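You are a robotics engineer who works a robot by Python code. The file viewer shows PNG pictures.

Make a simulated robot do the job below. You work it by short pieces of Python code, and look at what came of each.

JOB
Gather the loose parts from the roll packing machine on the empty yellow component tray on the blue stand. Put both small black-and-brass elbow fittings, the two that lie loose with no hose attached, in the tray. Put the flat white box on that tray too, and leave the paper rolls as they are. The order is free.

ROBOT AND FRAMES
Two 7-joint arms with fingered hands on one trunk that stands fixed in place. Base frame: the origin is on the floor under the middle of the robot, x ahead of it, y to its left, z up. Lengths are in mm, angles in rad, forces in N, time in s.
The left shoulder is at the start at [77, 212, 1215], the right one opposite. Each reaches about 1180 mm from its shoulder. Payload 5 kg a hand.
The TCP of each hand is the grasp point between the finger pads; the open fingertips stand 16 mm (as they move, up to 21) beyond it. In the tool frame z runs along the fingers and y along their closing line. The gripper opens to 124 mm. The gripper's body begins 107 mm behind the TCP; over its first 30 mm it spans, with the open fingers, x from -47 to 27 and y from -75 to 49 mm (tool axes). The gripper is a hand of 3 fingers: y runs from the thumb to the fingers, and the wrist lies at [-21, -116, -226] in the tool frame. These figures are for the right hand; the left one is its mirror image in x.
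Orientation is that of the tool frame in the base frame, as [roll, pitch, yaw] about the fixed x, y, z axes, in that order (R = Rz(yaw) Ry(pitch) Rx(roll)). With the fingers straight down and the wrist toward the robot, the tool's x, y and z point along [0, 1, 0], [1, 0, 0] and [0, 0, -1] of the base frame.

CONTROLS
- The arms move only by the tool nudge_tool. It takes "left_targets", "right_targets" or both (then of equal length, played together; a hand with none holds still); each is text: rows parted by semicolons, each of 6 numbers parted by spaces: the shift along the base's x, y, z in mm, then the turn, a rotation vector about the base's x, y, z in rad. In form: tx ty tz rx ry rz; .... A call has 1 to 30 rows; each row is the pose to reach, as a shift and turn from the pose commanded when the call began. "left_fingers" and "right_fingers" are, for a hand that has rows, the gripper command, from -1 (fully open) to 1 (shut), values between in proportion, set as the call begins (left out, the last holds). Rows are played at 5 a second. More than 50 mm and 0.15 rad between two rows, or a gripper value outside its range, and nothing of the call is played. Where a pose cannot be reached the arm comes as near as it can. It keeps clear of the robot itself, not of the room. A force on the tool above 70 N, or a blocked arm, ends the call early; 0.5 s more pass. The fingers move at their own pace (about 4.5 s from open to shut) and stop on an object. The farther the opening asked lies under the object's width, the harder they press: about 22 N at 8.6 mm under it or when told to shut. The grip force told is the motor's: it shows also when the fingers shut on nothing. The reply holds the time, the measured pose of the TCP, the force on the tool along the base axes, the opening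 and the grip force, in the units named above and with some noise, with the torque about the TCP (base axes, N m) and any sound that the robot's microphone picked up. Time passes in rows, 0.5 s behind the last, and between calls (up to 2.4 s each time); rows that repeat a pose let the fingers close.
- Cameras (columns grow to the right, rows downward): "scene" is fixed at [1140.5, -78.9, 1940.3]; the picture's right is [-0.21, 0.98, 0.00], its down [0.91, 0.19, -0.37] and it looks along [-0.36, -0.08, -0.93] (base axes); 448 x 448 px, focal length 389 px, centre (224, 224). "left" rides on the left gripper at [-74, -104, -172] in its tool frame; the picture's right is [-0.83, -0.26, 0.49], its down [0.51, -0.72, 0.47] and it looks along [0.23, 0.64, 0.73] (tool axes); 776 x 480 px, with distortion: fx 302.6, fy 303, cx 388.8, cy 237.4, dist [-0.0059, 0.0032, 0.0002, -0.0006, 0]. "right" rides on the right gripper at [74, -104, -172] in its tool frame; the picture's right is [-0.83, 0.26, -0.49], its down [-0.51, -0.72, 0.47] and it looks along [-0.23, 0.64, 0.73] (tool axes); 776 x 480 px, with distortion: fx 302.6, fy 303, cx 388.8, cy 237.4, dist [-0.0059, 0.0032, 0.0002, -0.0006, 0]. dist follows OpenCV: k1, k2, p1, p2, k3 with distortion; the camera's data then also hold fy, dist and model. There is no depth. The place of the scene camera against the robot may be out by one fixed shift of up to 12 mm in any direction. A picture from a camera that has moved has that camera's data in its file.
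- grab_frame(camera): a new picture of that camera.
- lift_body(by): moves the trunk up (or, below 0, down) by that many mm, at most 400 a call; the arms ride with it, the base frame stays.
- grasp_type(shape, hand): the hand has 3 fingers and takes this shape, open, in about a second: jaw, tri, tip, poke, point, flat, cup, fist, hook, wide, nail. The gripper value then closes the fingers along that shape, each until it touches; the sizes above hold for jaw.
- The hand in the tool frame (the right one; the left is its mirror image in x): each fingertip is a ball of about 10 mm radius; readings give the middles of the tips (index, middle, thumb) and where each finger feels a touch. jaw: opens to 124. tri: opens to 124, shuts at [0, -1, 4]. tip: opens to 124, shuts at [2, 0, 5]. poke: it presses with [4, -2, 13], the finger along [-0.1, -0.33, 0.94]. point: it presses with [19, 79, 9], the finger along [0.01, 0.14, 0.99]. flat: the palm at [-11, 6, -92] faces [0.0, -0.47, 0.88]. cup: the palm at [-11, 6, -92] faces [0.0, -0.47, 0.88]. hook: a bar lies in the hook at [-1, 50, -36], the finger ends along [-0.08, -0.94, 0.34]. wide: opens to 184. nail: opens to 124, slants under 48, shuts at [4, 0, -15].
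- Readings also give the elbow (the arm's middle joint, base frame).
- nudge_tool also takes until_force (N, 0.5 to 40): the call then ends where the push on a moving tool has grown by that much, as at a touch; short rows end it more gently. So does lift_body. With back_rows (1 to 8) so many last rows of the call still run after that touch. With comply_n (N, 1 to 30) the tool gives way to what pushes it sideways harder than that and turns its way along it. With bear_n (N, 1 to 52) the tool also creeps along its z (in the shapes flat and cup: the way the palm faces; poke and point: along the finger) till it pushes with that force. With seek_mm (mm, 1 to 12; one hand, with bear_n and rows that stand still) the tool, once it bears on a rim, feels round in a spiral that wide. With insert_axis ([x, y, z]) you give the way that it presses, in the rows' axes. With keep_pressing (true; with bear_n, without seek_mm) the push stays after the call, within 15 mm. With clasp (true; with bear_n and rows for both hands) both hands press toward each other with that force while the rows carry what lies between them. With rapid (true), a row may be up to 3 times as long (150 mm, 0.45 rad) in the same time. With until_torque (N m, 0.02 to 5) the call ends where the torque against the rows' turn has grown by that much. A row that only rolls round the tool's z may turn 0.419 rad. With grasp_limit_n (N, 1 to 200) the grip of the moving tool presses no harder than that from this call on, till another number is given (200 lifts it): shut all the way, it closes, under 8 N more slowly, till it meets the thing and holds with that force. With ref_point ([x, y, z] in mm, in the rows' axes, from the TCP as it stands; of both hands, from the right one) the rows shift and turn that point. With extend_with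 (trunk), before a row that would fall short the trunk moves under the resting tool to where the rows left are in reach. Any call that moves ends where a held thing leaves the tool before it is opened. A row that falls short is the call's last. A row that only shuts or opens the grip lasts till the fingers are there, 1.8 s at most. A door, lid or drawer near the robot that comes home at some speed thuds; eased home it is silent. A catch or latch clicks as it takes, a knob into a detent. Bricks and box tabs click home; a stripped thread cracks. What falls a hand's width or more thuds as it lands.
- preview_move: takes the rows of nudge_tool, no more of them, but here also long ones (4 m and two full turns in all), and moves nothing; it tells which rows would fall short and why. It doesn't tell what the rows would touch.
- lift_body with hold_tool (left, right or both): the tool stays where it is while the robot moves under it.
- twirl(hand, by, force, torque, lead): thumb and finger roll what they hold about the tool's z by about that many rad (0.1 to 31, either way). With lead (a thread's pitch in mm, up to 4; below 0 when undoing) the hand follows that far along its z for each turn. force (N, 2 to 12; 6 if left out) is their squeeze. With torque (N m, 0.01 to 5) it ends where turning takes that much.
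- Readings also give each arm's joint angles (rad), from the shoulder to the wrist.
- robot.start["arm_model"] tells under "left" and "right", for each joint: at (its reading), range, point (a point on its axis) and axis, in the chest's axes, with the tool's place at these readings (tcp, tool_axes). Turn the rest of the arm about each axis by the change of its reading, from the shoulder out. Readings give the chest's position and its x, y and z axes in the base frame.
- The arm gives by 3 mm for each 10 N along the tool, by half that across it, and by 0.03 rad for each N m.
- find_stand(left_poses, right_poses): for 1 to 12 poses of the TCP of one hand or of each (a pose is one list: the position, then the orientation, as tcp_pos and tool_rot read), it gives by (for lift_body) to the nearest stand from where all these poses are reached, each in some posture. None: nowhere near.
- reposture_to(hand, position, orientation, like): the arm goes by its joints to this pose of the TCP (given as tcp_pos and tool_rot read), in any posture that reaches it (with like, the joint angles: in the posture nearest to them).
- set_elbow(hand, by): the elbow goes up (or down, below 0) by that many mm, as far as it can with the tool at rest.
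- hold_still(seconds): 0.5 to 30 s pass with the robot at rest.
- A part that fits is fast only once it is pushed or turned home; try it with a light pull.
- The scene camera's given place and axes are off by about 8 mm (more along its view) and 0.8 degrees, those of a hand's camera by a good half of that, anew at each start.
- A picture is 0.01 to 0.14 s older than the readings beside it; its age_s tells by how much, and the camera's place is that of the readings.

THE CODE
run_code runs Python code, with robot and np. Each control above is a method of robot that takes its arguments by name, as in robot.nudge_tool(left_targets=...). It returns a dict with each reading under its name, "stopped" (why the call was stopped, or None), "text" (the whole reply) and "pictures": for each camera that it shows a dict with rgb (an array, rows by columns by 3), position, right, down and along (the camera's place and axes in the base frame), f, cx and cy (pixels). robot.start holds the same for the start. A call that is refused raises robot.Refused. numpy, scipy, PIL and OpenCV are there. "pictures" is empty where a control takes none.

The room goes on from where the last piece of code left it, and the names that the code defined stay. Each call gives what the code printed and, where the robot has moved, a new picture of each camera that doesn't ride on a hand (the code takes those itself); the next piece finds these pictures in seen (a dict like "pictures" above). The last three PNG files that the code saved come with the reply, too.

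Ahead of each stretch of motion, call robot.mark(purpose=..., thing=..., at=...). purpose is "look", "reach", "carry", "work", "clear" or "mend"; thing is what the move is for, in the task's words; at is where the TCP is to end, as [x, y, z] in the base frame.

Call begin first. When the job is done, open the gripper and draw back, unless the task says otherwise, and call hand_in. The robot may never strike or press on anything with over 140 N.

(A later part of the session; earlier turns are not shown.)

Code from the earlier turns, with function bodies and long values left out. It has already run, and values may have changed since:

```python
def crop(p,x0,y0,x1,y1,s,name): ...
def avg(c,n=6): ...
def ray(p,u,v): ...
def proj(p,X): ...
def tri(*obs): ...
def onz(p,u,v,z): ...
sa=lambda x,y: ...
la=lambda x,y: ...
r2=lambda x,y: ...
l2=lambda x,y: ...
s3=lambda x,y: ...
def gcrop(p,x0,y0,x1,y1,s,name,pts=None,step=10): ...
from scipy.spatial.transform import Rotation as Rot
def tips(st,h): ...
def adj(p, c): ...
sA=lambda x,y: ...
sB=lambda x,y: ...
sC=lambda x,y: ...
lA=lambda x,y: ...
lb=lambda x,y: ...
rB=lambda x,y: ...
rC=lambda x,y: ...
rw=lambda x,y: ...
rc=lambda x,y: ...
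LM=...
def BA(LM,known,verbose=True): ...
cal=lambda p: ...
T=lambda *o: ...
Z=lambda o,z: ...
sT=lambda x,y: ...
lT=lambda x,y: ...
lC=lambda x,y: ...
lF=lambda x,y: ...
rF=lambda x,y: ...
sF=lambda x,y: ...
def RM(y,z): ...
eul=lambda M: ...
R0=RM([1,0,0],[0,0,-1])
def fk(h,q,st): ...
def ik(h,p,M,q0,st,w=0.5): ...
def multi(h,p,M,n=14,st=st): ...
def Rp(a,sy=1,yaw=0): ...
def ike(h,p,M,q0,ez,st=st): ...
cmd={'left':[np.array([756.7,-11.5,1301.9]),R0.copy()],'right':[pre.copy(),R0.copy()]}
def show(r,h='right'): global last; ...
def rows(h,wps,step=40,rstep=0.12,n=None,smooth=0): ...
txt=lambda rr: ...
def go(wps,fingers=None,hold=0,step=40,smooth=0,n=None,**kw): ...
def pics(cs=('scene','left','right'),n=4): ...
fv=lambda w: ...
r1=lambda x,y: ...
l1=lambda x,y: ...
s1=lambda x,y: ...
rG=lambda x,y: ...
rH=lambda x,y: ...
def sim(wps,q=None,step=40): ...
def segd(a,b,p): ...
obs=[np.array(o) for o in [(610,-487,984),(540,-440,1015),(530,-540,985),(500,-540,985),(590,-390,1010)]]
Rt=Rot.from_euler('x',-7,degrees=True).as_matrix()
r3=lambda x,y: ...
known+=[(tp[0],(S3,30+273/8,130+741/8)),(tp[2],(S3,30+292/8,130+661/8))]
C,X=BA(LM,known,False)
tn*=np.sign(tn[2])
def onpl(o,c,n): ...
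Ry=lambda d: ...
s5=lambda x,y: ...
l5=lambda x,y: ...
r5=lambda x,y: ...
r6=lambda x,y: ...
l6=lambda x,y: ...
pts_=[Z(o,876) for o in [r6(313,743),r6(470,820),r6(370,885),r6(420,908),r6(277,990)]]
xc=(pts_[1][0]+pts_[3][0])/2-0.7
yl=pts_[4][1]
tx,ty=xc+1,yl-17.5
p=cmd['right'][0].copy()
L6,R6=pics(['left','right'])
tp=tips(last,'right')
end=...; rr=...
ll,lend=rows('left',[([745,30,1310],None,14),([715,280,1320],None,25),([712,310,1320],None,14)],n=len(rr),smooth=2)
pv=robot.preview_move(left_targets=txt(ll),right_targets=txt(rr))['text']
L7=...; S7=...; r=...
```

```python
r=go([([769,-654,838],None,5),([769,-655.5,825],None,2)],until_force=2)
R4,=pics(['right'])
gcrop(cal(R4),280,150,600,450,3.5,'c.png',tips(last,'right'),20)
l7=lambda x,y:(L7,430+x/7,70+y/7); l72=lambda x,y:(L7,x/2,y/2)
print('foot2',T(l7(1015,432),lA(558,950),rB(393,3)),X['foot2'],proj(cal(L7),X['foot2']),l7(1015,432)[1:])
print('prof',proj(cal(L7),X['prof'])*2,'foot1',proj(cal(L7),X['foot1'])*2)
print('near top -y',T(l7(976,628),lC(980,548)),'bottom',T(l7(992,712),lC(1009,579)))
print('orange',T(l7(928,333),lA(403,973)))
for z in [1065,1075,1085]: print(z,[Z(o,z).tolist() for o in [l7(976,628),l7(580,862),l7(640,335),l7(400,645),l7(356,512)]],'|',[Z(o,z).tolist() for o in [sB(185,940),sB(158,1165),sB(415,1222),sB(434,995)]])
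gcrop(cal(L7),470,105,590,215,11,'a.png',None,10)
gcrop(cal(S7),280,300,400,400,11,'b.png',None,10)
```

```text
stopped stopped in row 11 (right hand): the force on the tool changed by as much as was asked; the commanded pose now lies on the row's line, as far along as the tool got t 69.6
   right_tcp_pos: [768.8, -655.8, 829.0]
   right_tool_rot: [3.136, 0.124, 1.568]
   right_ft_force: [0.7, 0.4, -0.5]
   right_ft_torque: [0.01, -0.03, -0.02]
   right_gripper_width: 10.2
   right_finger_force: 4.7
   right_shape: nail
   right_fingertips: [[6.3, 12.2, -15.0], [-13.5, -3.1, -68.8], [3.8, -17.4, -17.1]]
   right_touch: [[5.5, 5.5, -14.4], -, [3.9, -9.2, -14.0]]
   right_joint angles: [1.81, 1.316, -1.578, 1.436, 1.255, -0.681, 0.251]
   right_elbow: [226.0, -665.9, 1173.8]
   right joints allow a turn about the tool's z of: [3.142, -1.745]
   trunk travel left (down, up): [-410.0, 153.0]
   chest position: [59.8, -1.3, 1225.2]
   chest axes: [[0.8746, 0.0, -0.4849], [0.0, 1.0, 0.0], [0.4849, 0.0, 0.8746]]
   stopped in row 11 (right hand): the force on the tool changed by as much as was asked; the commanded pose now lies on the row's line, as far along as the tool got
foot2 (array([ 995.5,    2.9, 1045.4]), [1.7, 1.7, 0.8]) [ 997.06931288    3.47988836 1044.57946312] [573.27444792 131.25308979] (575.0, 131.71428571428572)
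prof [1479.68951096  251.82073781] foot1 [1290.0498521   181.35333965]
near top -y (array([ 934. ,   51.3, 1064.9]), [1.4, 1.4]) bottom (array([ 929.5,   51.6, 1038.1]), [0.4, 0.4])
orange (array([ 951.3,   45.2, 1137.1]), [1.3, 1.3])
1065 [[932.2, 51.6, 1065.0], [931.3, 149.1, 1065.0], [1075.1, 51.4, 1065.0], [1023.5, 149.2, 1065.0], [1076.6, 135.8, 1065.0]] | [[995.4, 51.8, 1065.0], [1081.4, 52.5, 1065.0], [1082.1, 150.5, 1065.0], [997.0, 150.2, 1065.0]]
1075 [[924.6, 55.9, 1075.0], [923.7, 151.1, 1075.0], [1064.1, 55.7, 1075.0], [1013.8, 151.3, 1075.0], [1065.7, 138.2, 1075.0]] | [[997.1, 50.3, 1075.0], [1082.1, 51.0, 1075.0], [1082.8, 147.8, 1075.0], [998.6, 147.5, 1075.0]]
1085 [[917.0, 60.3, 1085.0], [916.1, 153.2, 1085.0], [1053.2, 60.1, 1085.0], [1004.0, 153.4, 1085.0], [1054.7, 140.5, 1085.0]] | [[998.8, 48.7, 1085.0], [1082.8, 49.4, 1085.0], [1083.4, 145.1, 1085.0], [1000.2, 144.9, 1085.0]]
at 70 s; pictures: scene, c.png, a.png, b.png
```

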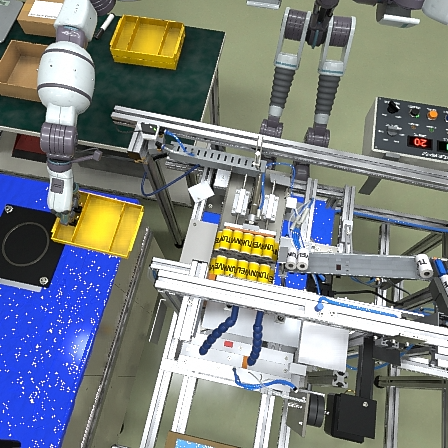

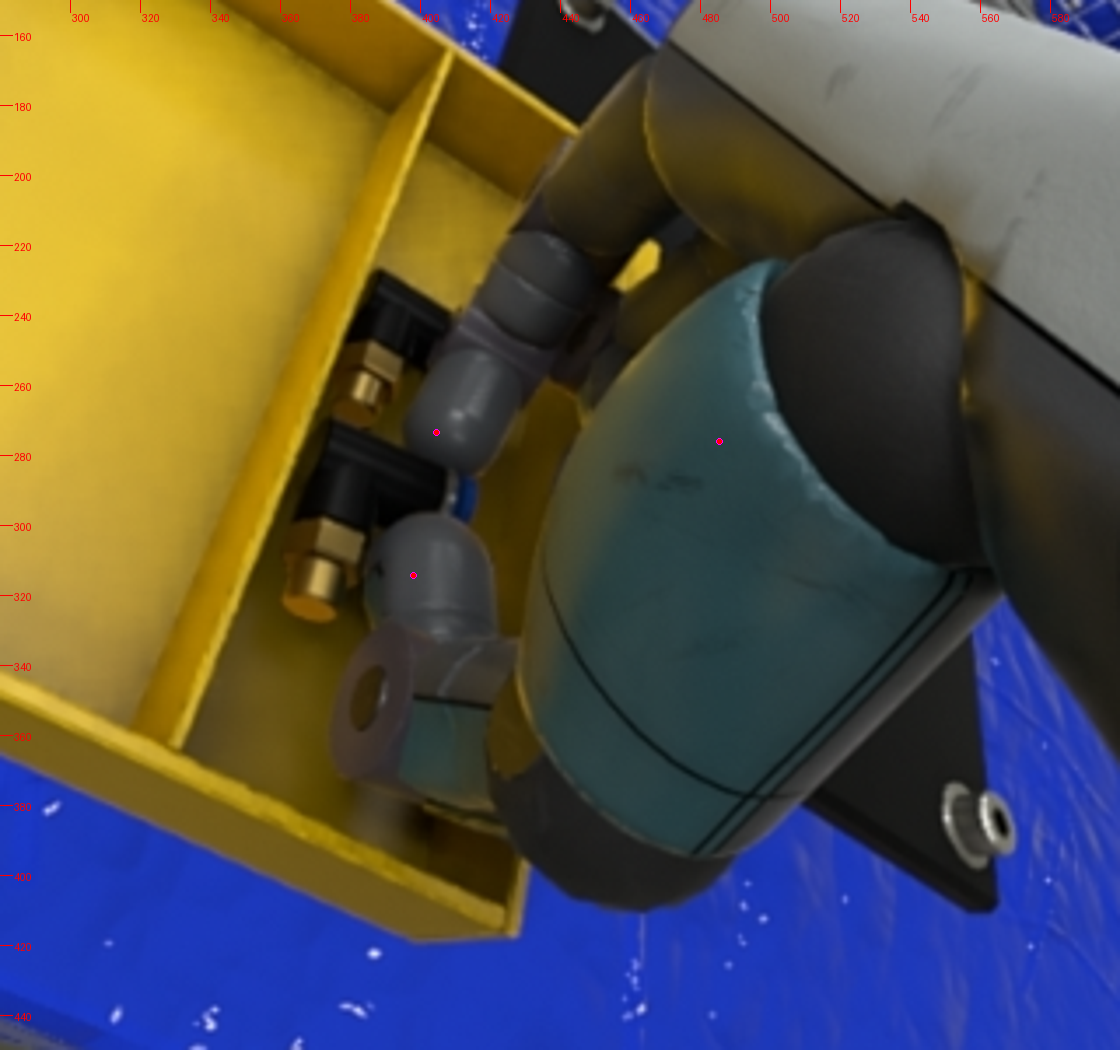

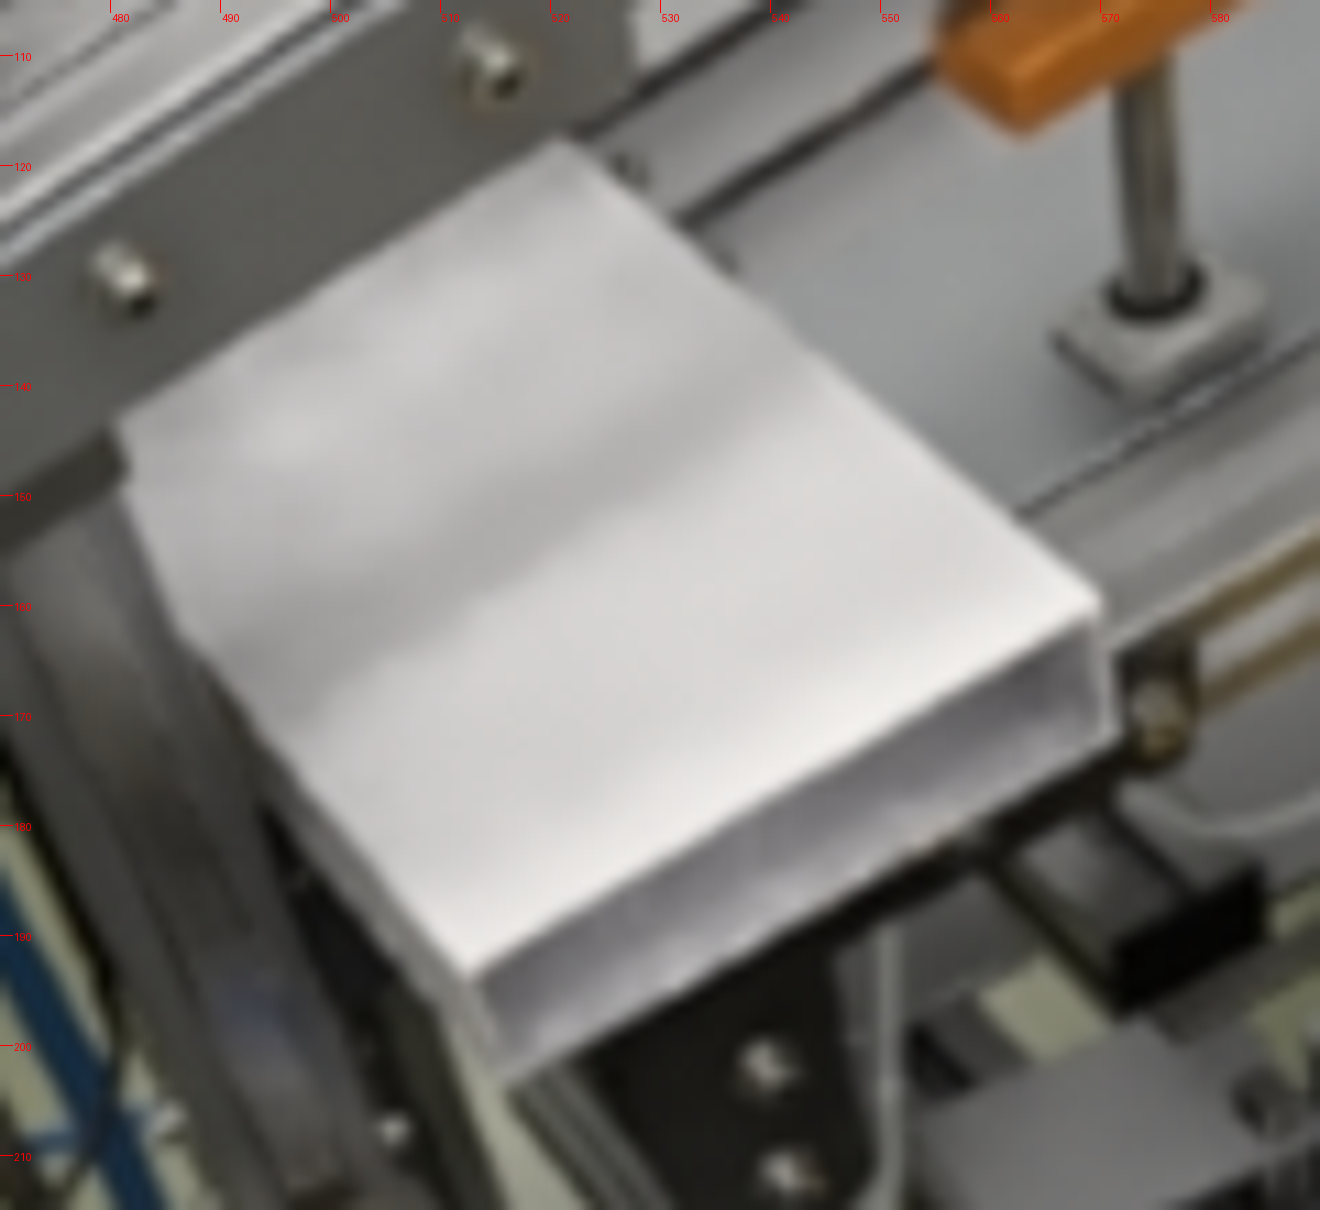

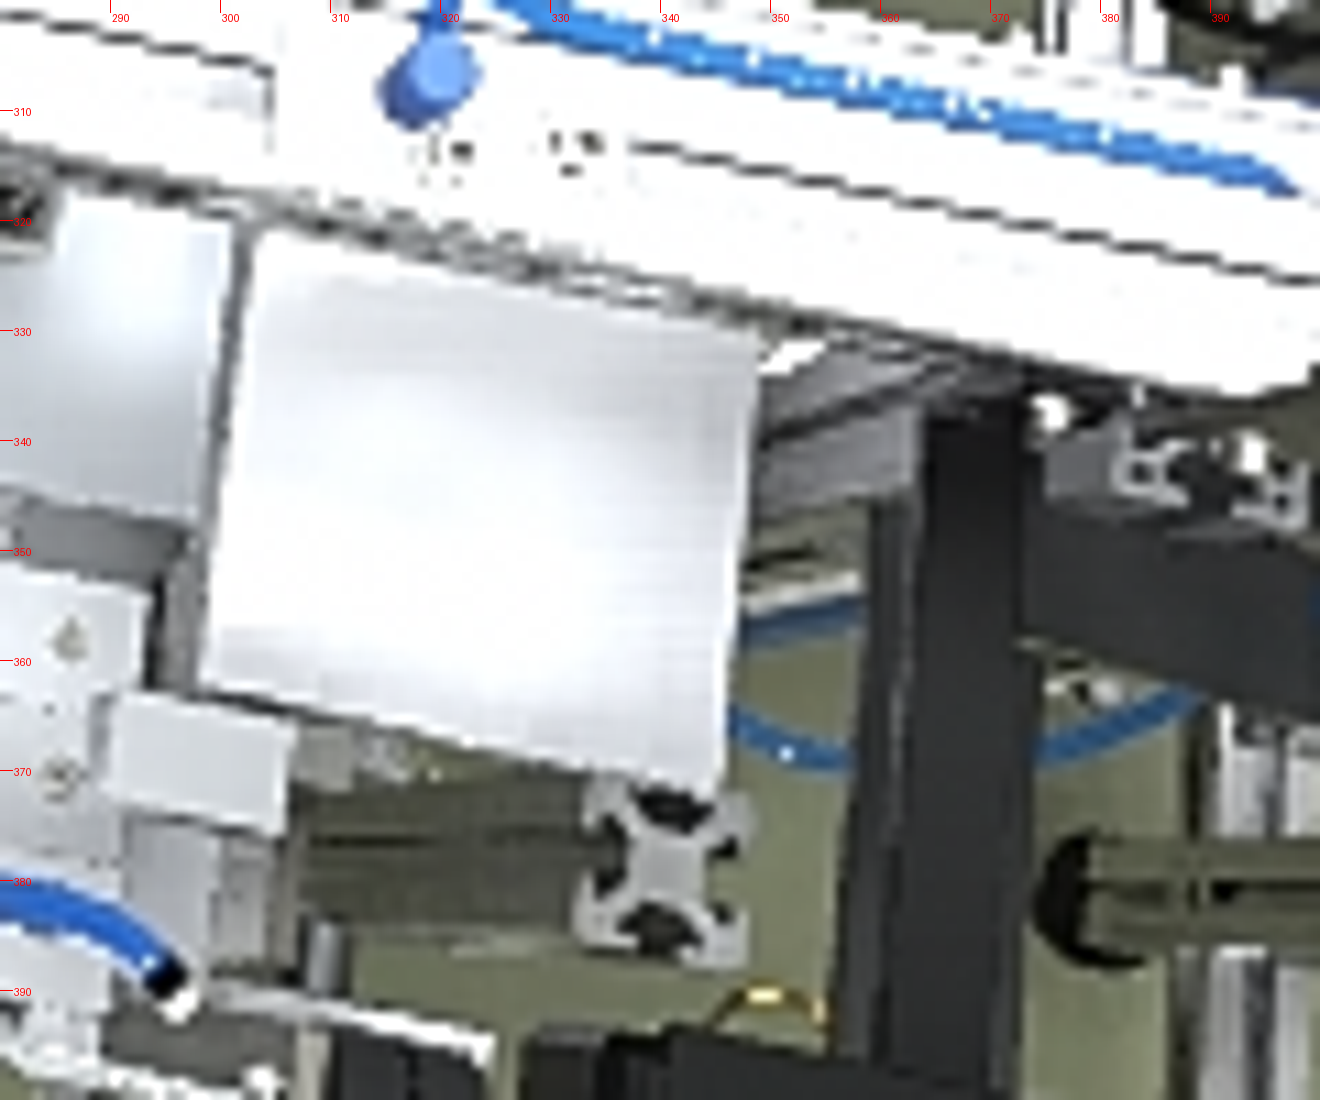

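```python
r=go([([768.8,-656,825],None,2)])
robot.mark(purpose='clear',thing='far elbow fitting',at=[775,-635,935])
p=cmd['right'][0].copy()
r=go([(p+tn*2.5,None,0.8),(p+tn*10,None,4),(p+tn*45,None,12),([775,-635,935],None,25)],fingers=fv(19))
R4,=pics(['right'])
gcrop(cal(R4),200,150,560,480,3,'c.png',tips(last,'right'),20)
Rg=Rp(35);Rtray=Rot.from_euler('x',-7.7,degrees=True).as_matrix();Rput=Rtray@Rp(24)
out=[([780,-560,1040],Rp(8,1,-75)),([780,-150,1150],Rp(28,1,-20)),([820,85,1130],Rg),([880,100,1090],),([957,100,1055],)]
back=[([957,100,1075],),([800,95,1110],),([745,-20,1130],),([735,-400,1100],),([738,-555,960],Rput),([738,-560,860],)]
o=sim(out+back,step=60)
for q,e,(p,M,pts) in o: print(p.round(),q.round(2),round(e,1),pts[3].round(),pts[5].round(),[round(segd(pts[4],pts[5],b)) for b in obs])
print(robot.preview_move(right_targets=txt(rows('right',out+back,n=30)[0]))['text'])
```

```text
stopped None t 70.7
   right_tcp_pos: [769.7, -654.8, 827.7]
   right_tool_rot: [3.131, 0.124, 1.565]
   right_ft_force: [-1.0, 1.0, 4.6]
   right_ft_torque: [0.0, -0.18, 0.07]
   right_gripper_width: 10.3
   right_finger_force: 4.6
   right_shape: nail
   right_fingertips: [[6.3, 12.2, -15.0], [-13.5, -3.1, -68.8], [3.8, -17.4, -17.1]]
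   right_touch: [[4.7, 36.5, -10.4], -, [4.0, -9.0, -13.6]]
   right_joint angles: [1.805, 1.316, -1.576, 1.436, 1.253, -0.672, 0.255]
   right_elbow: [226.0, -665.9, 1173.8]
   right joints allow a turn about the tool's z of: [3.142, -1.745]
   trunk travel left (down, up): [-410.0, 153.0]
   chest position: [58.4, 0.3, 1224.6]
   chest axes: [[0.8749, -0.0002, -0.4843], [0.0, 1.0, -0.0004], [0.4843, 0.0004, 0.8749]]
stopped None t 75.0
   right_tcp_pos: [774.9, -634.8, 934.8]
   right_tool_rot: [3.138, 0.125, 1.567]
   right_ft_force: [0.8, -0.2, -0.1]
   right_ft_torque: [-0.02, 0.01, 0.04]
   right_gripper_width: 19.5
   right_finger_force: 0.1
   right_shape: nail
   right_fingertips: [[5.0, 19.1, -14.8], [-12.8, -4.6, -56.9], [3.4, -21.5, -17.8]]
   right_joint angles: [1.897, 1.34, -1.463, 1.518, 1.264, -0.888, 0.244]
   right_elbow: [220.8, -671.7, 1194.5]
   right joints allow a turn about the tool's z of: [3.142, -2.618]
   trunk travel left (down, up): [-410.0, 153.0]
   chest position: [58.7, -0.0, 1224.5]
   chest axes: [[0.8748, -0.0001, -0.4846], [0.0, 1.0, -0.0002], [0.4846, 0.0001, 0.8748]]
[ 777. -601.  983.] [ 1.95  1.33 -1.43  1.56  1.34 -0.96  0.12] 0.0 [ 223. -668. 1202.] [ 661. -607. 1209.] [259, 270, 241, 243, 302]
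[ 780. -566. 1031.] [ 2.01  1.31 -1.39  1.58  1.41 -1.04  0.01] 0.0 [ 232. -666. 1210.] [ 665. -584. 1257.] [290, 289, 270, 269, 320]
[ 780. -521. 1051.] [ 2.03  1.3  -1.38  1.65  1.41 -1.05 -0.03] 0.0 [ 239. -663. 1213.] [ 662. -546. 1275.] [293, 284, 275, 273, 311]
[ 780. -473. 1063.] [ 2.04  1.27 -1.38  1.72  1.4  -1.05 -0.05] 0.0 [ 250. -659. 1215.] [ 659. -504. 1285.] [294, 276, 277, 274, 300]
[ 780. -424. 1076.] [ 2.05  1.24 -1.37  1.78  1.4  -1.05 -0.09] 0.0 [ 264. -653. 1217.] [ 657. -462. 1296.] [298, 272, 280, 276, 294]
[ 780. -376. 1089.] [ 2.07  1.2  -1.36  1.82  1.4  -1.05 -0.12] 0.0 [ 282. -645. 1220.] [ 655. -421. 1306.] [303, 271, 284, 278, 291]
[ 780. -328. 1102.] [ 2.08  1.15 -1.36  1.85  1.4  -1.06 -0.17] 0.0 [ 304. -634. 1224.] [ 654. -380. 1317.] [309, 271, 287, 280, 291]
[ 780. -279. 1115.] [ 2.1   1.09 -1.35  1.88  1.4  -1.06 -0.21] 0.0 [ 327. -621. 1228.] [ 654. -339. 1328.] [314, 272, 289, 282, 293]
[ 780. -231. 1128.] [ 2.12  1.03 -1.35  1.89  1.41 -1.07 -0.26] 0.0 [ 352. -604. 1234.] [ 655. -298. 1340.] [318, 273, 292, 287, 295]
[ 780. -183. 1141.] [ 2.13  0.96 -1.35  1.89  1.42 -1.07 -0.32] 0.0 [ 379. -583. 1240.] [ 657. -257. 1351.] [319, 274, 300, 297, 296]
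[ 783. -131. 1148.] [ 2.14  0.88 -1.35  1.88  1.43 -1.07 -0.36] 0.0 [ 407. -558. 1245.] [ 662. -213. 1356.] [317, 271, 310, 309, 292]
[ 793.  -72. 1143.] [ 2.13  0.78 -1.36  1.84  1.4  -1.03 -0.39] 0.0 [ 439. -524. 1243.] [ 674. -163. 1348.] [312, 265, 318, 320, 277]
[ 803.  -13. 1138.] [ 2.13  0.68 -1.37  1.8   1.39 -1.   -0.44] 0.0 [ 468. -487. 1242.] [ 686. -114. 1340.] [315, 268, 333, 337, 267]
[ 813.   46. 1133.] [ 2.12  0.58 -1.38  1.73  1.38 -0.97 -0.5 ] 0.0 [ 494. -446. 1239.] [ 699.  -64. 1332.] [326, 280, 356, 362, 267]
[ 836.   89. 1119.] [ 2.1   0.49 -1.39  1.64  1.39 -0.93 -0.58] 0.0 [ 514. -407. 1231.] [ 724.  -27. 1316.] [335, 291, 374, 382, 267]
[ 886.  100. 1087.] [ 2.06  0.42 -1.4   1.48  1.41 -0.89 -0.69] 0.0 [ 527. -377. 1213.] [ 774.  -16. 1284.] [330, 290, 378, 387, 256]
[ 940.  100. 1063.] [ 2.02  0.35 -1.38  1.29  1.47 -0.86 -0.85] 0.0 [ 537. -344. 1197.] [ 828.  -16. 1260.] [331, 295, 387, 397, 254]
[ 936.   99. 1080.] [ 2.04  0.36 -1.38  1.3   1.47 -0.88 -0.84] 0.0 [ 537. -346. 1206.] [ 824.  -16. 1277.] [338, 301, 392, 402, 262]
[ 878.   97. 1093.] [ 2.06  0.44 -1.39  1.51  1.4  -0.9  -0.67] 0.0 [ 525. -382. 1213.] [ 766.  -18. 1290.] [329, 288, 376, 384, 256]
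[ 819.   96. 1106.] [ 2.08  0.5  -1.39  1.69  1.34 -0.93 -0.53] 0.0 [ 513. -410. 1221.] [ 707.  -20. 1303.] [327, 281, 366, 373, 257]
[ 783.   59. 1116.] [ 2.08  0.6  -1.37  1.82  1.34 -0.95 -0.49] 0.0 [ 491. -452. 1225.] [ 671.  -57. 1313.] [313, 264, 342, 347, 252]
[ 757.    6. 1126.] [ 2.09  0.72 -1.35  1.92  1.39 -0.96 -0.52] 0.0 [ 459. -501. 1227.] [ 645. -110. 1323.] [302, 251, 315, 318, 254]
[ 744.  -51. 1128.] [ 2.08  0.84 -1.33  1.97  1.46 -0.96 -0.59] 0.0 [ 423. -544. 1223.] [ 632. -167. 1325.] [296, 245, 293, 293, 263]
[ 743. -111. 1123.] [ 2.05  0.95 -1.3   1.98  1.54 -0.95 -0.71] 0.0 [ 384. -580. 1216.] [ 631. -227. 1320.] [296, 246, 277, 274, 269]
[ 741. -171. 1118.] [ 2.02  1.05 -1.28  1.98  1.63 -0.95 -0.85] 0.0 [ 345. -609. 1211.] [ 629. -286. 1315.] [301, 252, 272, 265, 274]
[ 739. -230. 1113.] [ 1.99  1.14 -1.26  1.95  1.73 -0.95 -0.99] 0.0 [ 306. -633. 1207.] [ 628. -346. 1310.] [303, 258, 276, 267, 279]
[ 738. -290. 1109.] [ 1.97  1.22 -1.24  1.91  1.83 -0.96 -1.14] 0.0 [ 271. -650. 1205.] [ 626. -406. 1306.] [304, 265, 280, 273, 286]
[ 736. -350. 1104.] [ 1.94  1.29 -1.22  1.85  1.92 -0.99 -1.29] 0.0 [ 240. -663. 1205.] [ 624. -465. 1301.] [305, 275, 283, 277, 298]
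[ 735. -407. 1094.] [ 1.92  1.34 -1.22  1.78  2.   -1.03 -1.43] 0.0 [ 217. -670. 1205.] [ 625. -521. 1292.] [305, 285, 284, 280, 312]
[ 736. -451. 1054.] [ 1.88  1.35 -1.24  1.7   2.01 -1.07 -1.51] 0.0 [ 213. -671. 1200.] [ 637. -558. 1262.] [285, 277, 266, 264, 306]
[ 737. -496. 1013.] [ 1.85  1.35 -1.27  1.61  2.02 -1.12 -1.59] 0.0 [ 214. -671. 1194.] [ 649. -594. 1231.] [270, 274, 250, 251, 305]
[ 738. -540.  973.] [ 1.82  1.33 -1.29  1.51  2.02 -1.16 -1.67] 0.0 [ 220. -669. 1188.] [ 662. -629. 1199.] [261, 275, 238, 239, 311]
[ 738. -557.  920.] [ 1.77  1.32 -1.32  1.46  2.02 -1.12 -1.74] 0.0 [ 224. -667. 1177.] [ 666. -643. 1148.] [232, 258, 208, 212, 296]
[ 738. -560.  860.] [ 1.69  1.3  -1.35  1.43  2.05 -1.04 -1.81] 0.0 [ 229. -663. 1161.] [ 666. -646. 1088.] [197, 237, 172, 178, 276]
every row is in reach
right fingertips at the last pose, as now bent (base frame): [[728.0, -539.0, 869.0], [727.0, -557.0, 918.0], [729.0, -579.0, 877.0]]
at 75 s; pictures: scene, c.png
```

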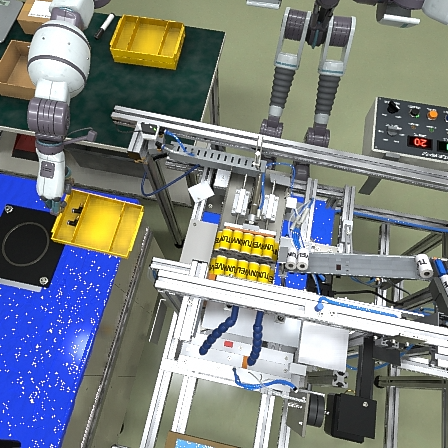

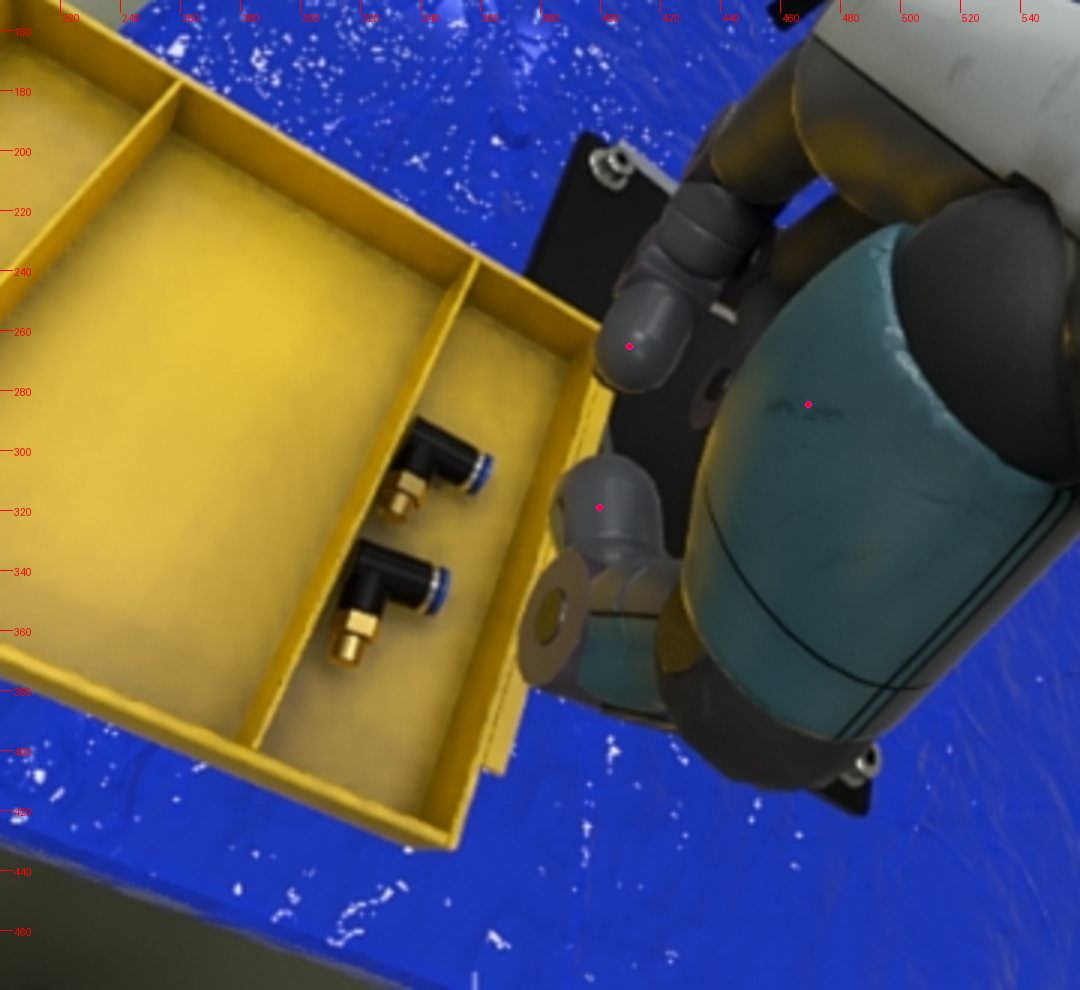

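```python
print('valves',T(l72(1391,627),lb(740,1110)))
robot.mark(purpose='reach',thing='flat white box',at=[957,100,1055])
r=robot.grasp_type(shape='jaw',hand='right');show(r)
out=[([780,-560,1040],Rp(8,1,-75),35),([780,-150,1150],Rp(28,1,-20),45),([815,80,1130],Rg,38),([875,100,1090],None,20)]
print(len(rows('right',out)[0]))
r=go(out,fingers=-1,smooth=3,grasp_limit_n=200)
S8,L8,R8=pics()
tp=tips(last,'right')
bx=[[x,y,z] for x in (931.5,1082) for y in (51.5,149.5) for z in (1038,1065)]
gcrop(cal(L8),420,40,776,330,4,'a.png',tp+bx,20)
gcrop(cal(R8),0,0,776,480,2,'b.png',tp+bx,20)
```

```text
valves (array([698. ,  29. , 908.3]), [0.4, 0.4])
stopped None t 75.9
   right_tcp_pos: [775.2, -635.2, 935.2]
   right_tool_rot: [3.138, 0.125, 1.567]
   right_ft_force: [0.4, 0.2, 0.4]
   right_ft_torque: [0.0, -0.02, 0.0]
   right_gripper_width: 113.2
   right_finger_force: 0.1
   right_shape: jaw
   right_fingertips: [[7.8, 71.1, 3.9], [-15.4, 62.8, 5.6], [1.3, -69.9, 2.8]]
   right_joint angles: [1.897, 1.34, -1.463, 1.517, 1.265, -0.888, 0.241]
   right_elbow: [220.8, -671.7, 1194.5]
   trunk travel left (down, up): [-410.0, 153.0]
   chest position: [58.7, 0.5, 1224.7]
   chest axes: [[0.8746, 0.0, -0.4848], [0.0, 1.0, 0.0], [0.4848, 0.0, 0.8746]]
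24
stopped None t 81.5
   right_tcp_pos: [875.8, 99.6, 1089.7]
   right_tool_rot: [3.14, 0.613, 3.135]
   right_ft_force: [-0.2, -0.5, 0.5]
   right_ft_torque: [0.02, 0.0, 0.02]
   right_gripper_width: 117.0
   right_finger_force: 0.0
   right_shape: jaw
   right_fingertips: [[7.8, 71.1, 3.9], [-16.2, 71.1, 5.2], [1.9, -72.2, 1.7]]
   right_joint angles: [2.077, 0.438, -1.419, 1.517, 1.401, -0.876, -0.651]
   right_elbow: [524.3, -385.1, 1218.4]
   right joints allow a turn about the tool's z of: [2.967, -2.618]
   trunk travel left (down, up): [-410.0, 153.0]
   chest position: [58.4, 0.3, 1224.5]
   chest axes: [[0.8746, 0.0001, -0.4849], [0.0, 1.0, 0.0002], [0.4849, -0.0002, 0.8746]]
at 84 s; pictures: scene, a.png, b.png
```

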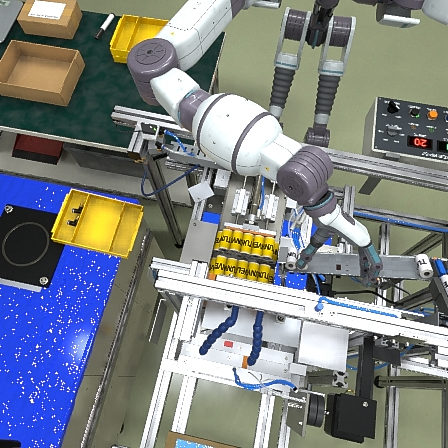

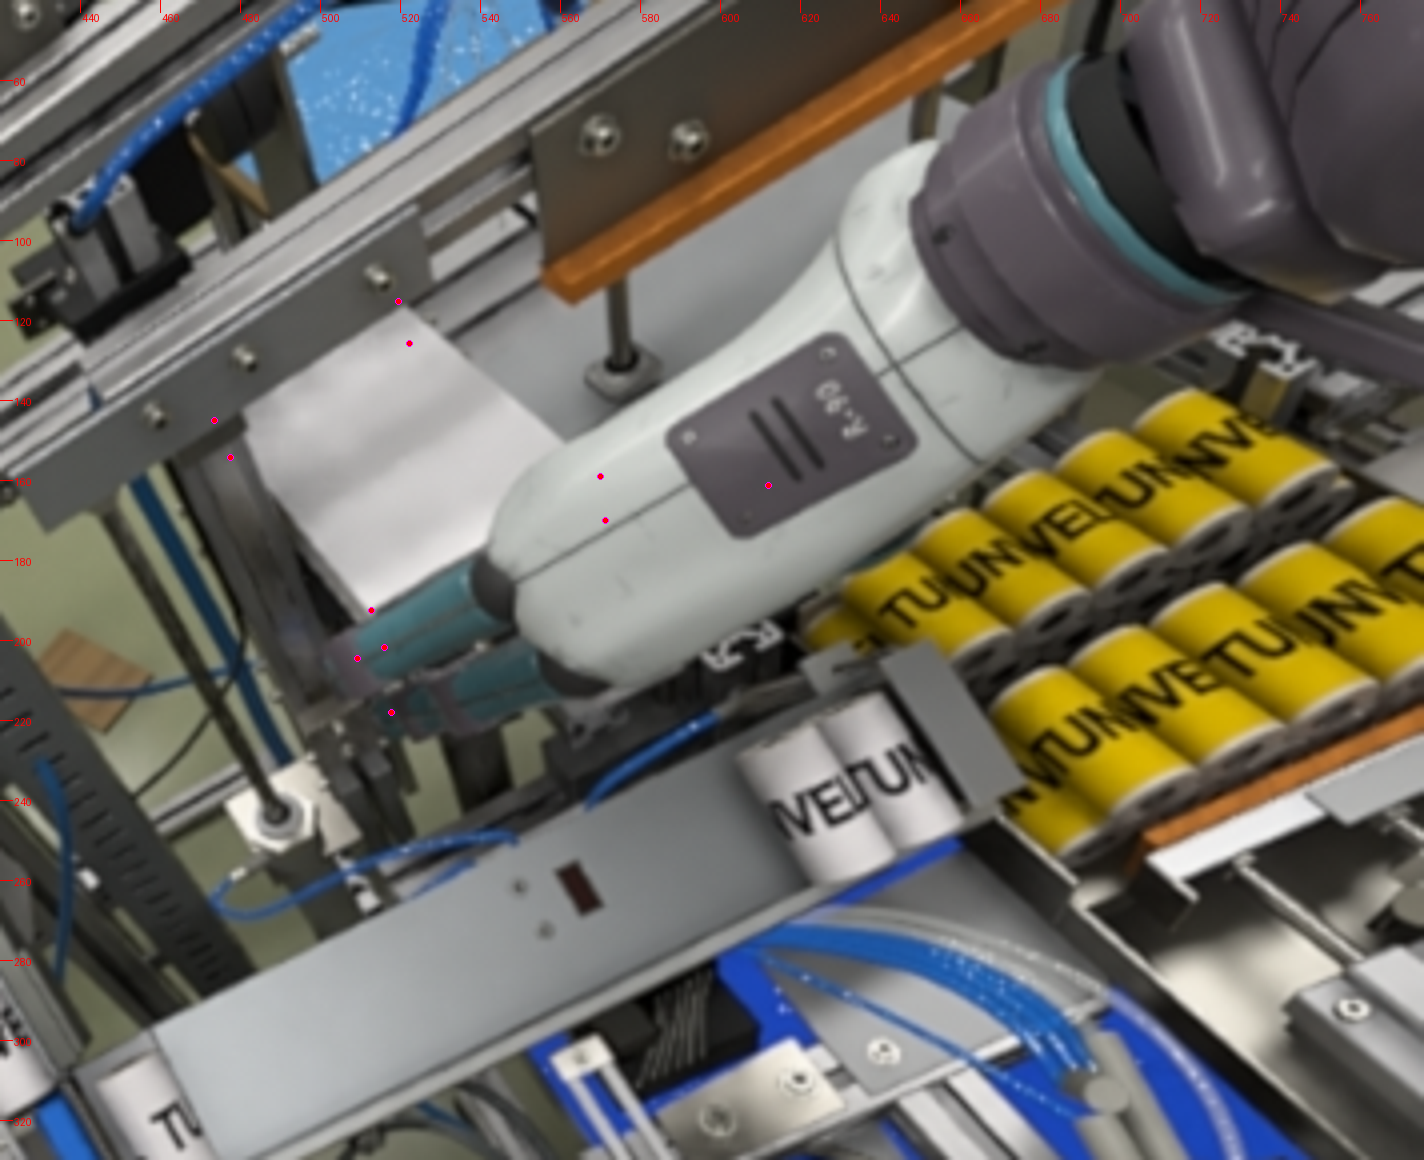

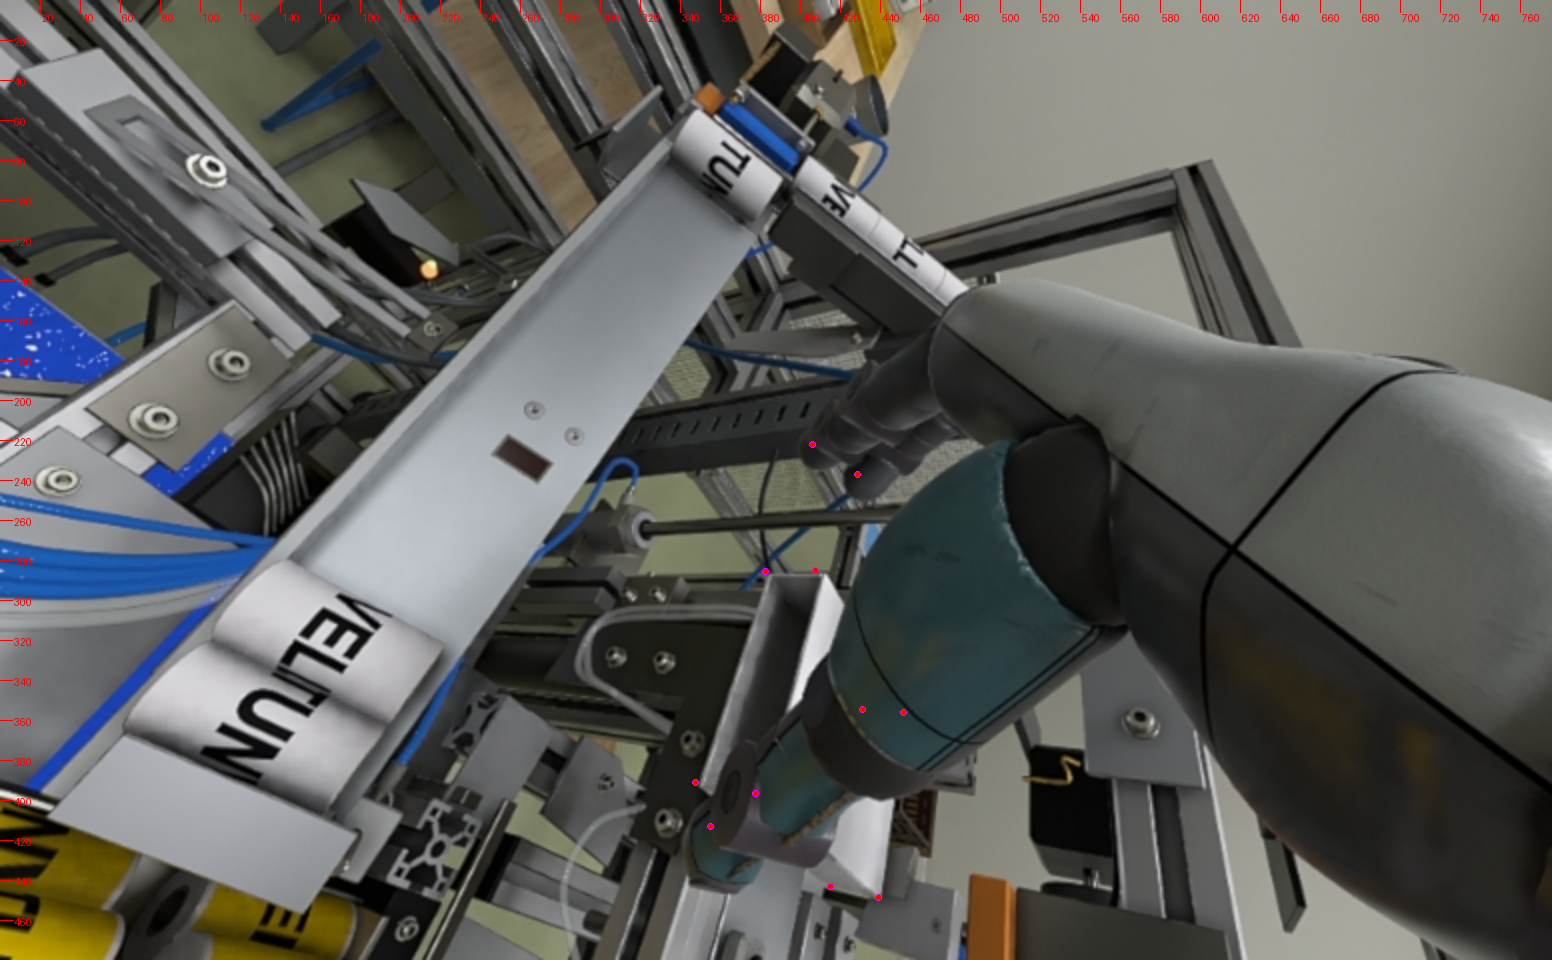

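```python
r8=lambda x,y:(R8,x/2,y/2); l8=lambda x,y:(L8,420+x/4,40+y/4); l11=lambda x,y:(L7,470+x/11,105+y/11); s11=lambda x,y:(S7,280+x/11,300+y/11)
LM['foot2'].append(l7(1015,432));LM['prof'].append(l72(1484,253));LM['foot1'].append(l72(1295,181))
LM['b+top']=[l11(467,972),r8(824,573)];LM['b+bot']=[l11(505,1088),r8(771,574)]
LM['b-bot']=[l11(1118,738),lC(1009,579),r8(699,784)]
LM['b-far']=[s11(200,680),r8(881,899)]
LM['s1']=[l8(519,887),r8(534,410),sB(425,635)];LM['s1']=[l8(546,930),r8(534,410),sB(425,635)];LM['s2']=[l8(519,887),r8(574,436),sB(425,662)]
LM['s3']=[l8(800,1078),r8(158,418),sB(265,541)];LM['s4']=[l8(884,1052),r8(62,480)]
LM['gb']=[l7(598,296),r8(1140,719)]
LM['or']=[l7(928,333),lA(403,973),r8(971,873)]
C,X=BA(LM,known,False)
for c in C: print(c,C[c].round(4))
for n in ['b+top','b+bot','b-bot','b-far','s1','s2','s3','s4','gb','or','foot2','dFL','dFR','dNR','dNL']: print(n,X[n].round(1),[(proj(cal(p),X[n])-[u,v]).round(1).tolist() for p,u,v in LM[n]])
print('dark plate',T(l7(858,35),r8(1225,930)),T(l7(885,262),r8(1015,895)))
print('bolts',T(l11(1155,710),r8(668,820)),T(l11(770,1065),r8(664,661)))
print('far +',Z(s11(718,790),X['b-far'][2]))
gcrop(cal(R8),300,260,520,480,6,'b.png',None,20)
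```

```text
scene [-4.3975e+00 -4.4520e-01  2.0171e+00 -1.9000e-03 -1.1000e-02  4.3000e-03]
left [-2.6555e+00  1.1550e-01 -3.8417e+00  2.9000e-03 -1.6700e-02 -5.4000e-03]
right [-5.7380e-01 -1.0057e+00  4.3985e+00 -1.1000e-03 -7.5000e-03 -2.9000e-03]
b+top [ 931.8  151.8 1068.5] [[-0.0, -0.1], [-0.1, -0.1]]
b+bot [ 931.6  151.9 1040. ] [[-0.1, -0.9], [-0.2, -0.2]]
b-bot [ 931.    53.5 1039.2] [[0.0, -0.2], [0.4, -0.2], [0.0, -0.2]]
b-far [1081.    53.4 1066.6] [[-0.1, -0.0], [0.0, -0.0]]
s1 [817.7 158.6 973.2] [[-0.4, -0.2], [-0.1, 0.0], [-0.0, -0.4]]
s2 [834.6 158.1 983.5] [[-0.1, -0.2], [-0.1, 0.0], [0.3, -0.1]]
s3 [750.4  98.6 874.4] [[0.1, 0.7], [0.1, 0.3], [0.4, -0.5]]
s4 [748.7  65.6 871.5] [[-0.1, -0.2], [-0.1, -0.0]]
gb [ 957.9  105.8 1191. ] [[0.1, -0.5], [-0.1, -0.1]]
or [ 953.    47.2 1137.8] [[-0.6, 0.1], [0.9, 0.5], [0.2, 0.1]]
foot2 [ 996.4    4.8 1047.6] [[-0.1, 0.1], [1.1, 0.1], [-0.3, 0.1], [-0.4, -0.4]]
dFL [ 874.8 -504.6  835. ] [[-0.7, 0.2], [-0.0, 0.2], [0.4, 0.2], [-0.1, -0.1]]
dFR [ 872.5 -617.5  849.4] [[-0.3, 0.1], [0.2, 0.7], [-0.1, -0.2]]
dNR [ 707.  -615.   853.4] [[0.3, -0.3], [-0.4, 0.1], [0.1, -0.0]]
dNL [ 708.8 -504.   837.7] [[-0.1, 0.0], [-0.1, -0.0]]
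dark plate (array([ 961.9,   48.1, 1206.1]), [0.1, 0.1]) (array([ 965.5,   46.3, 1149.2]), [0.2, 0.2])
bolts (array([ 942.8,   41. , 1022.9]), [0.6, 0.6]) (array([943.6, 108.3, 987.8]), [0.7, 0.7])
far + [1080.4  152.3 1066.6]
at 84 s; pictures: b.png
```

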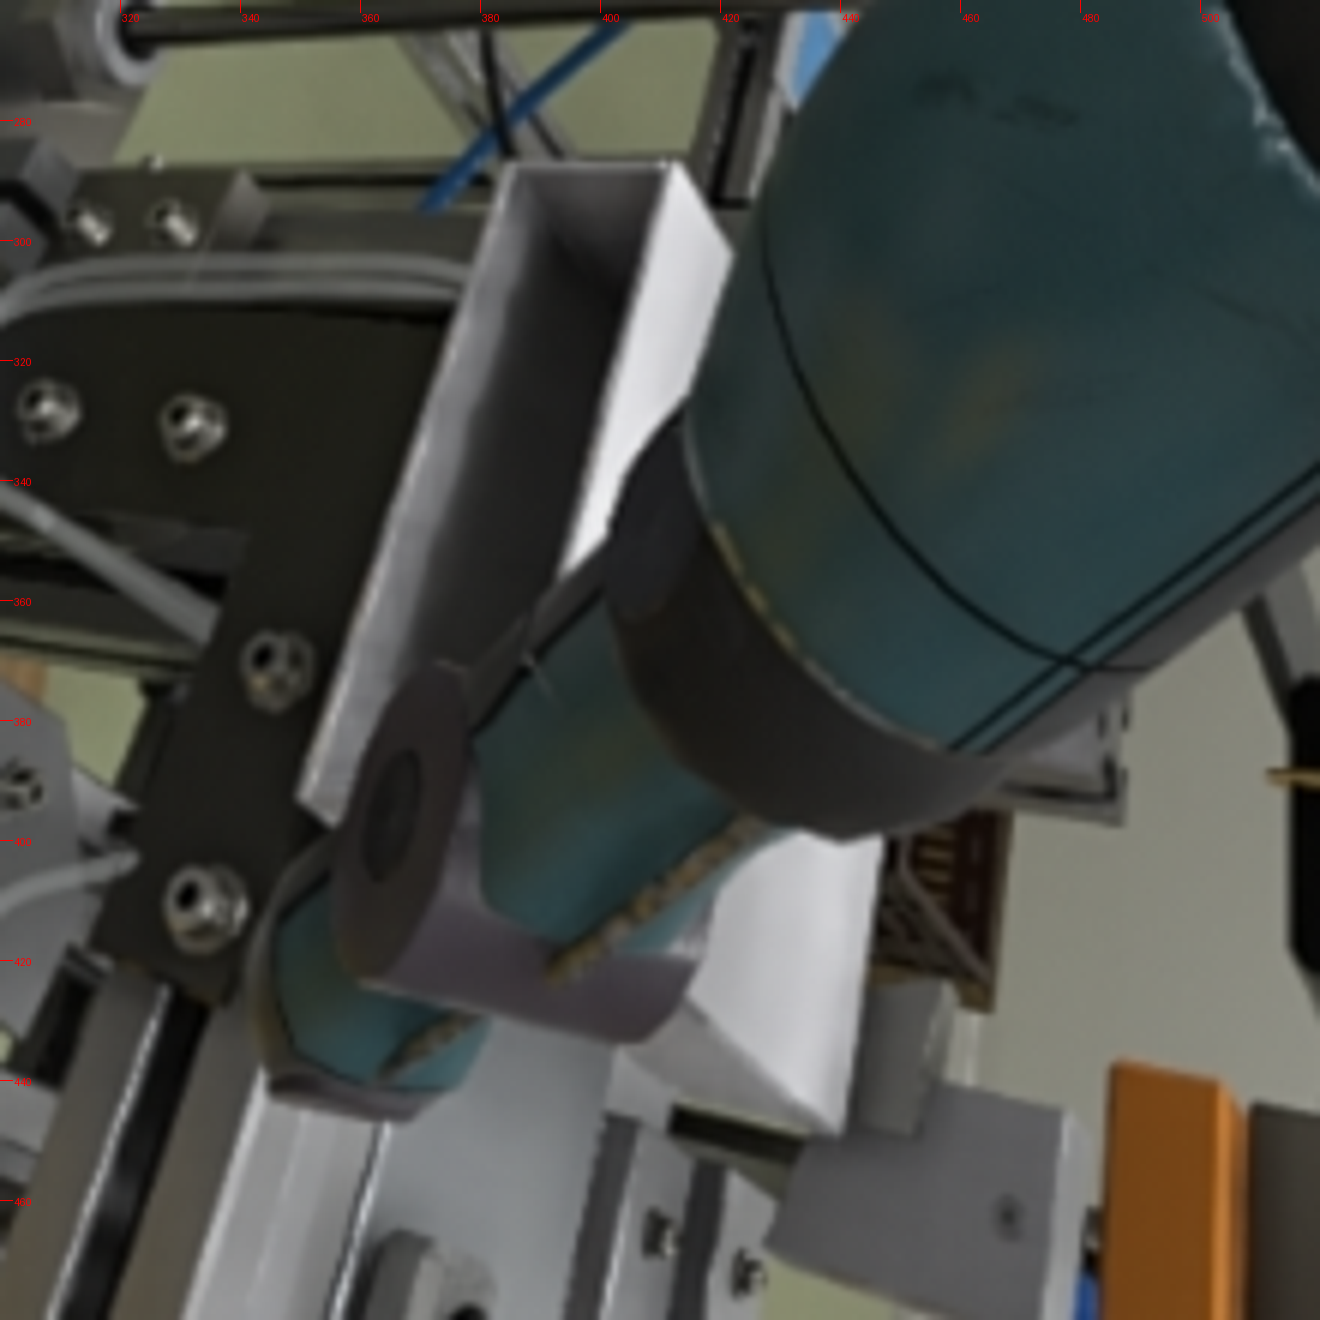

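```python
for o in [l7(380,590),l7(330,820),l7(275,600)]:
    a,d=ray(cal(o[0]),o[1],o[2]);print([(a+d*(y-a[1])/d[1]).round().tolist() for y in (155,170,185,195)])
r=go([([915,102,1067],None,16),([935,102.5,1059],None,10)])
r=go([([956,102.5,1056],None,5)],until_force=5)
S9,L9,R9=pics()
tp=tips(last,'right')
gcrop(cal(L9),420,40,700,260,4.5,'a.png',tp,20)
gcrop(cal(R9),250,130,650,480,3.5,'b.png',tp,20)
```

```text
[[1006.0, 155.0, 1107.0], [933.0, 170.0, 1178.0], [860.0, 185.0, 1249.0], [811.0, 195.0, 1297.0]]
[[1292.0, 155.0, 719.0], [1166.0, 170.0, 861.0], [1041.0, 185.0, 1003.0], [957.0, 195.0, 1098.0]]
[[1166.0, 155.0, 973.0], [1064.0, 170.0, 1069.0], [961.0, 185.0, 1165.0], [893.0, 195.0, 1228.0]]
stopped None t 87.6
   right_tcp_pos: [935.7, 103.4, 1058.8]
   right_tool_rot: [3.14, 0.613, 3.135]
   right_ft_force: [-0.4, 0.1, 0.8]
   right_ft_torque: [0.01, 0.0, 0.0]
   right_gripper_width: 117.0
   right_finger_force: 0.0
   right_shape: jaw
   right_fingertips: [[7.8, 71.1, 3.9], [-16.2, 71.1, 5.2], [1.9, -72.2, 1.7]]
   right_joint angles: [2.04, 0.361, -1.417, 1.316, 1.468, -0.838, -0.819]
   right_elbow: [535.7, -348.5, 1203.7]
   right joints allow a turn about the tool's z of: [3.316, -2.269]
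   trunk travel left (down, up): [-410.0, 153.0]
   chest position: [59.6, 0.0, 1224.6]
   chest axes: [[0.874, 0.0, -0.4859], [0.0, 1.0, 0.0], [0.4859, 0.0, 0.874]]
stopped None t 89.2
   right_tcp_pos: [956.9, 101.6, 1055.6]
   right_tool_rot: [3.14, 0.61, 3.135]
   right_ft_force: [0.1, 0.0, 0.0]
   right_ft_torque: [-0.01, 0.02, -0.02]
   right_gripper_width: 117.0
   right_finger_force: 0.0
   right_shape: jaw
   right_fingertips: [[7.8, 71.1, 3.9], [-16.2, 71.1, 5.2], [1.9, -72.2, 1.7]]
   right_joint angles: [2.03, 0.326, -1.398, 1.229, 1.497, -0.845, -0.892]
   right_elbow: [538.7, -334.1, 1198.8]
   right joints allow a turn about the tool's z of: [4.014, -2.094]
   trunk travel left (down, up): [-410.0, 153.0]
   chest position: [59.8, 0.0, 1224.6]
   chest axes: [[0.8739, 0.0, -0.4861], [0.0, 1.0, 0.0], [0.4861, 0.0, 0.8739]]
at 91 s; pictures: scene, a.png, b.png
```

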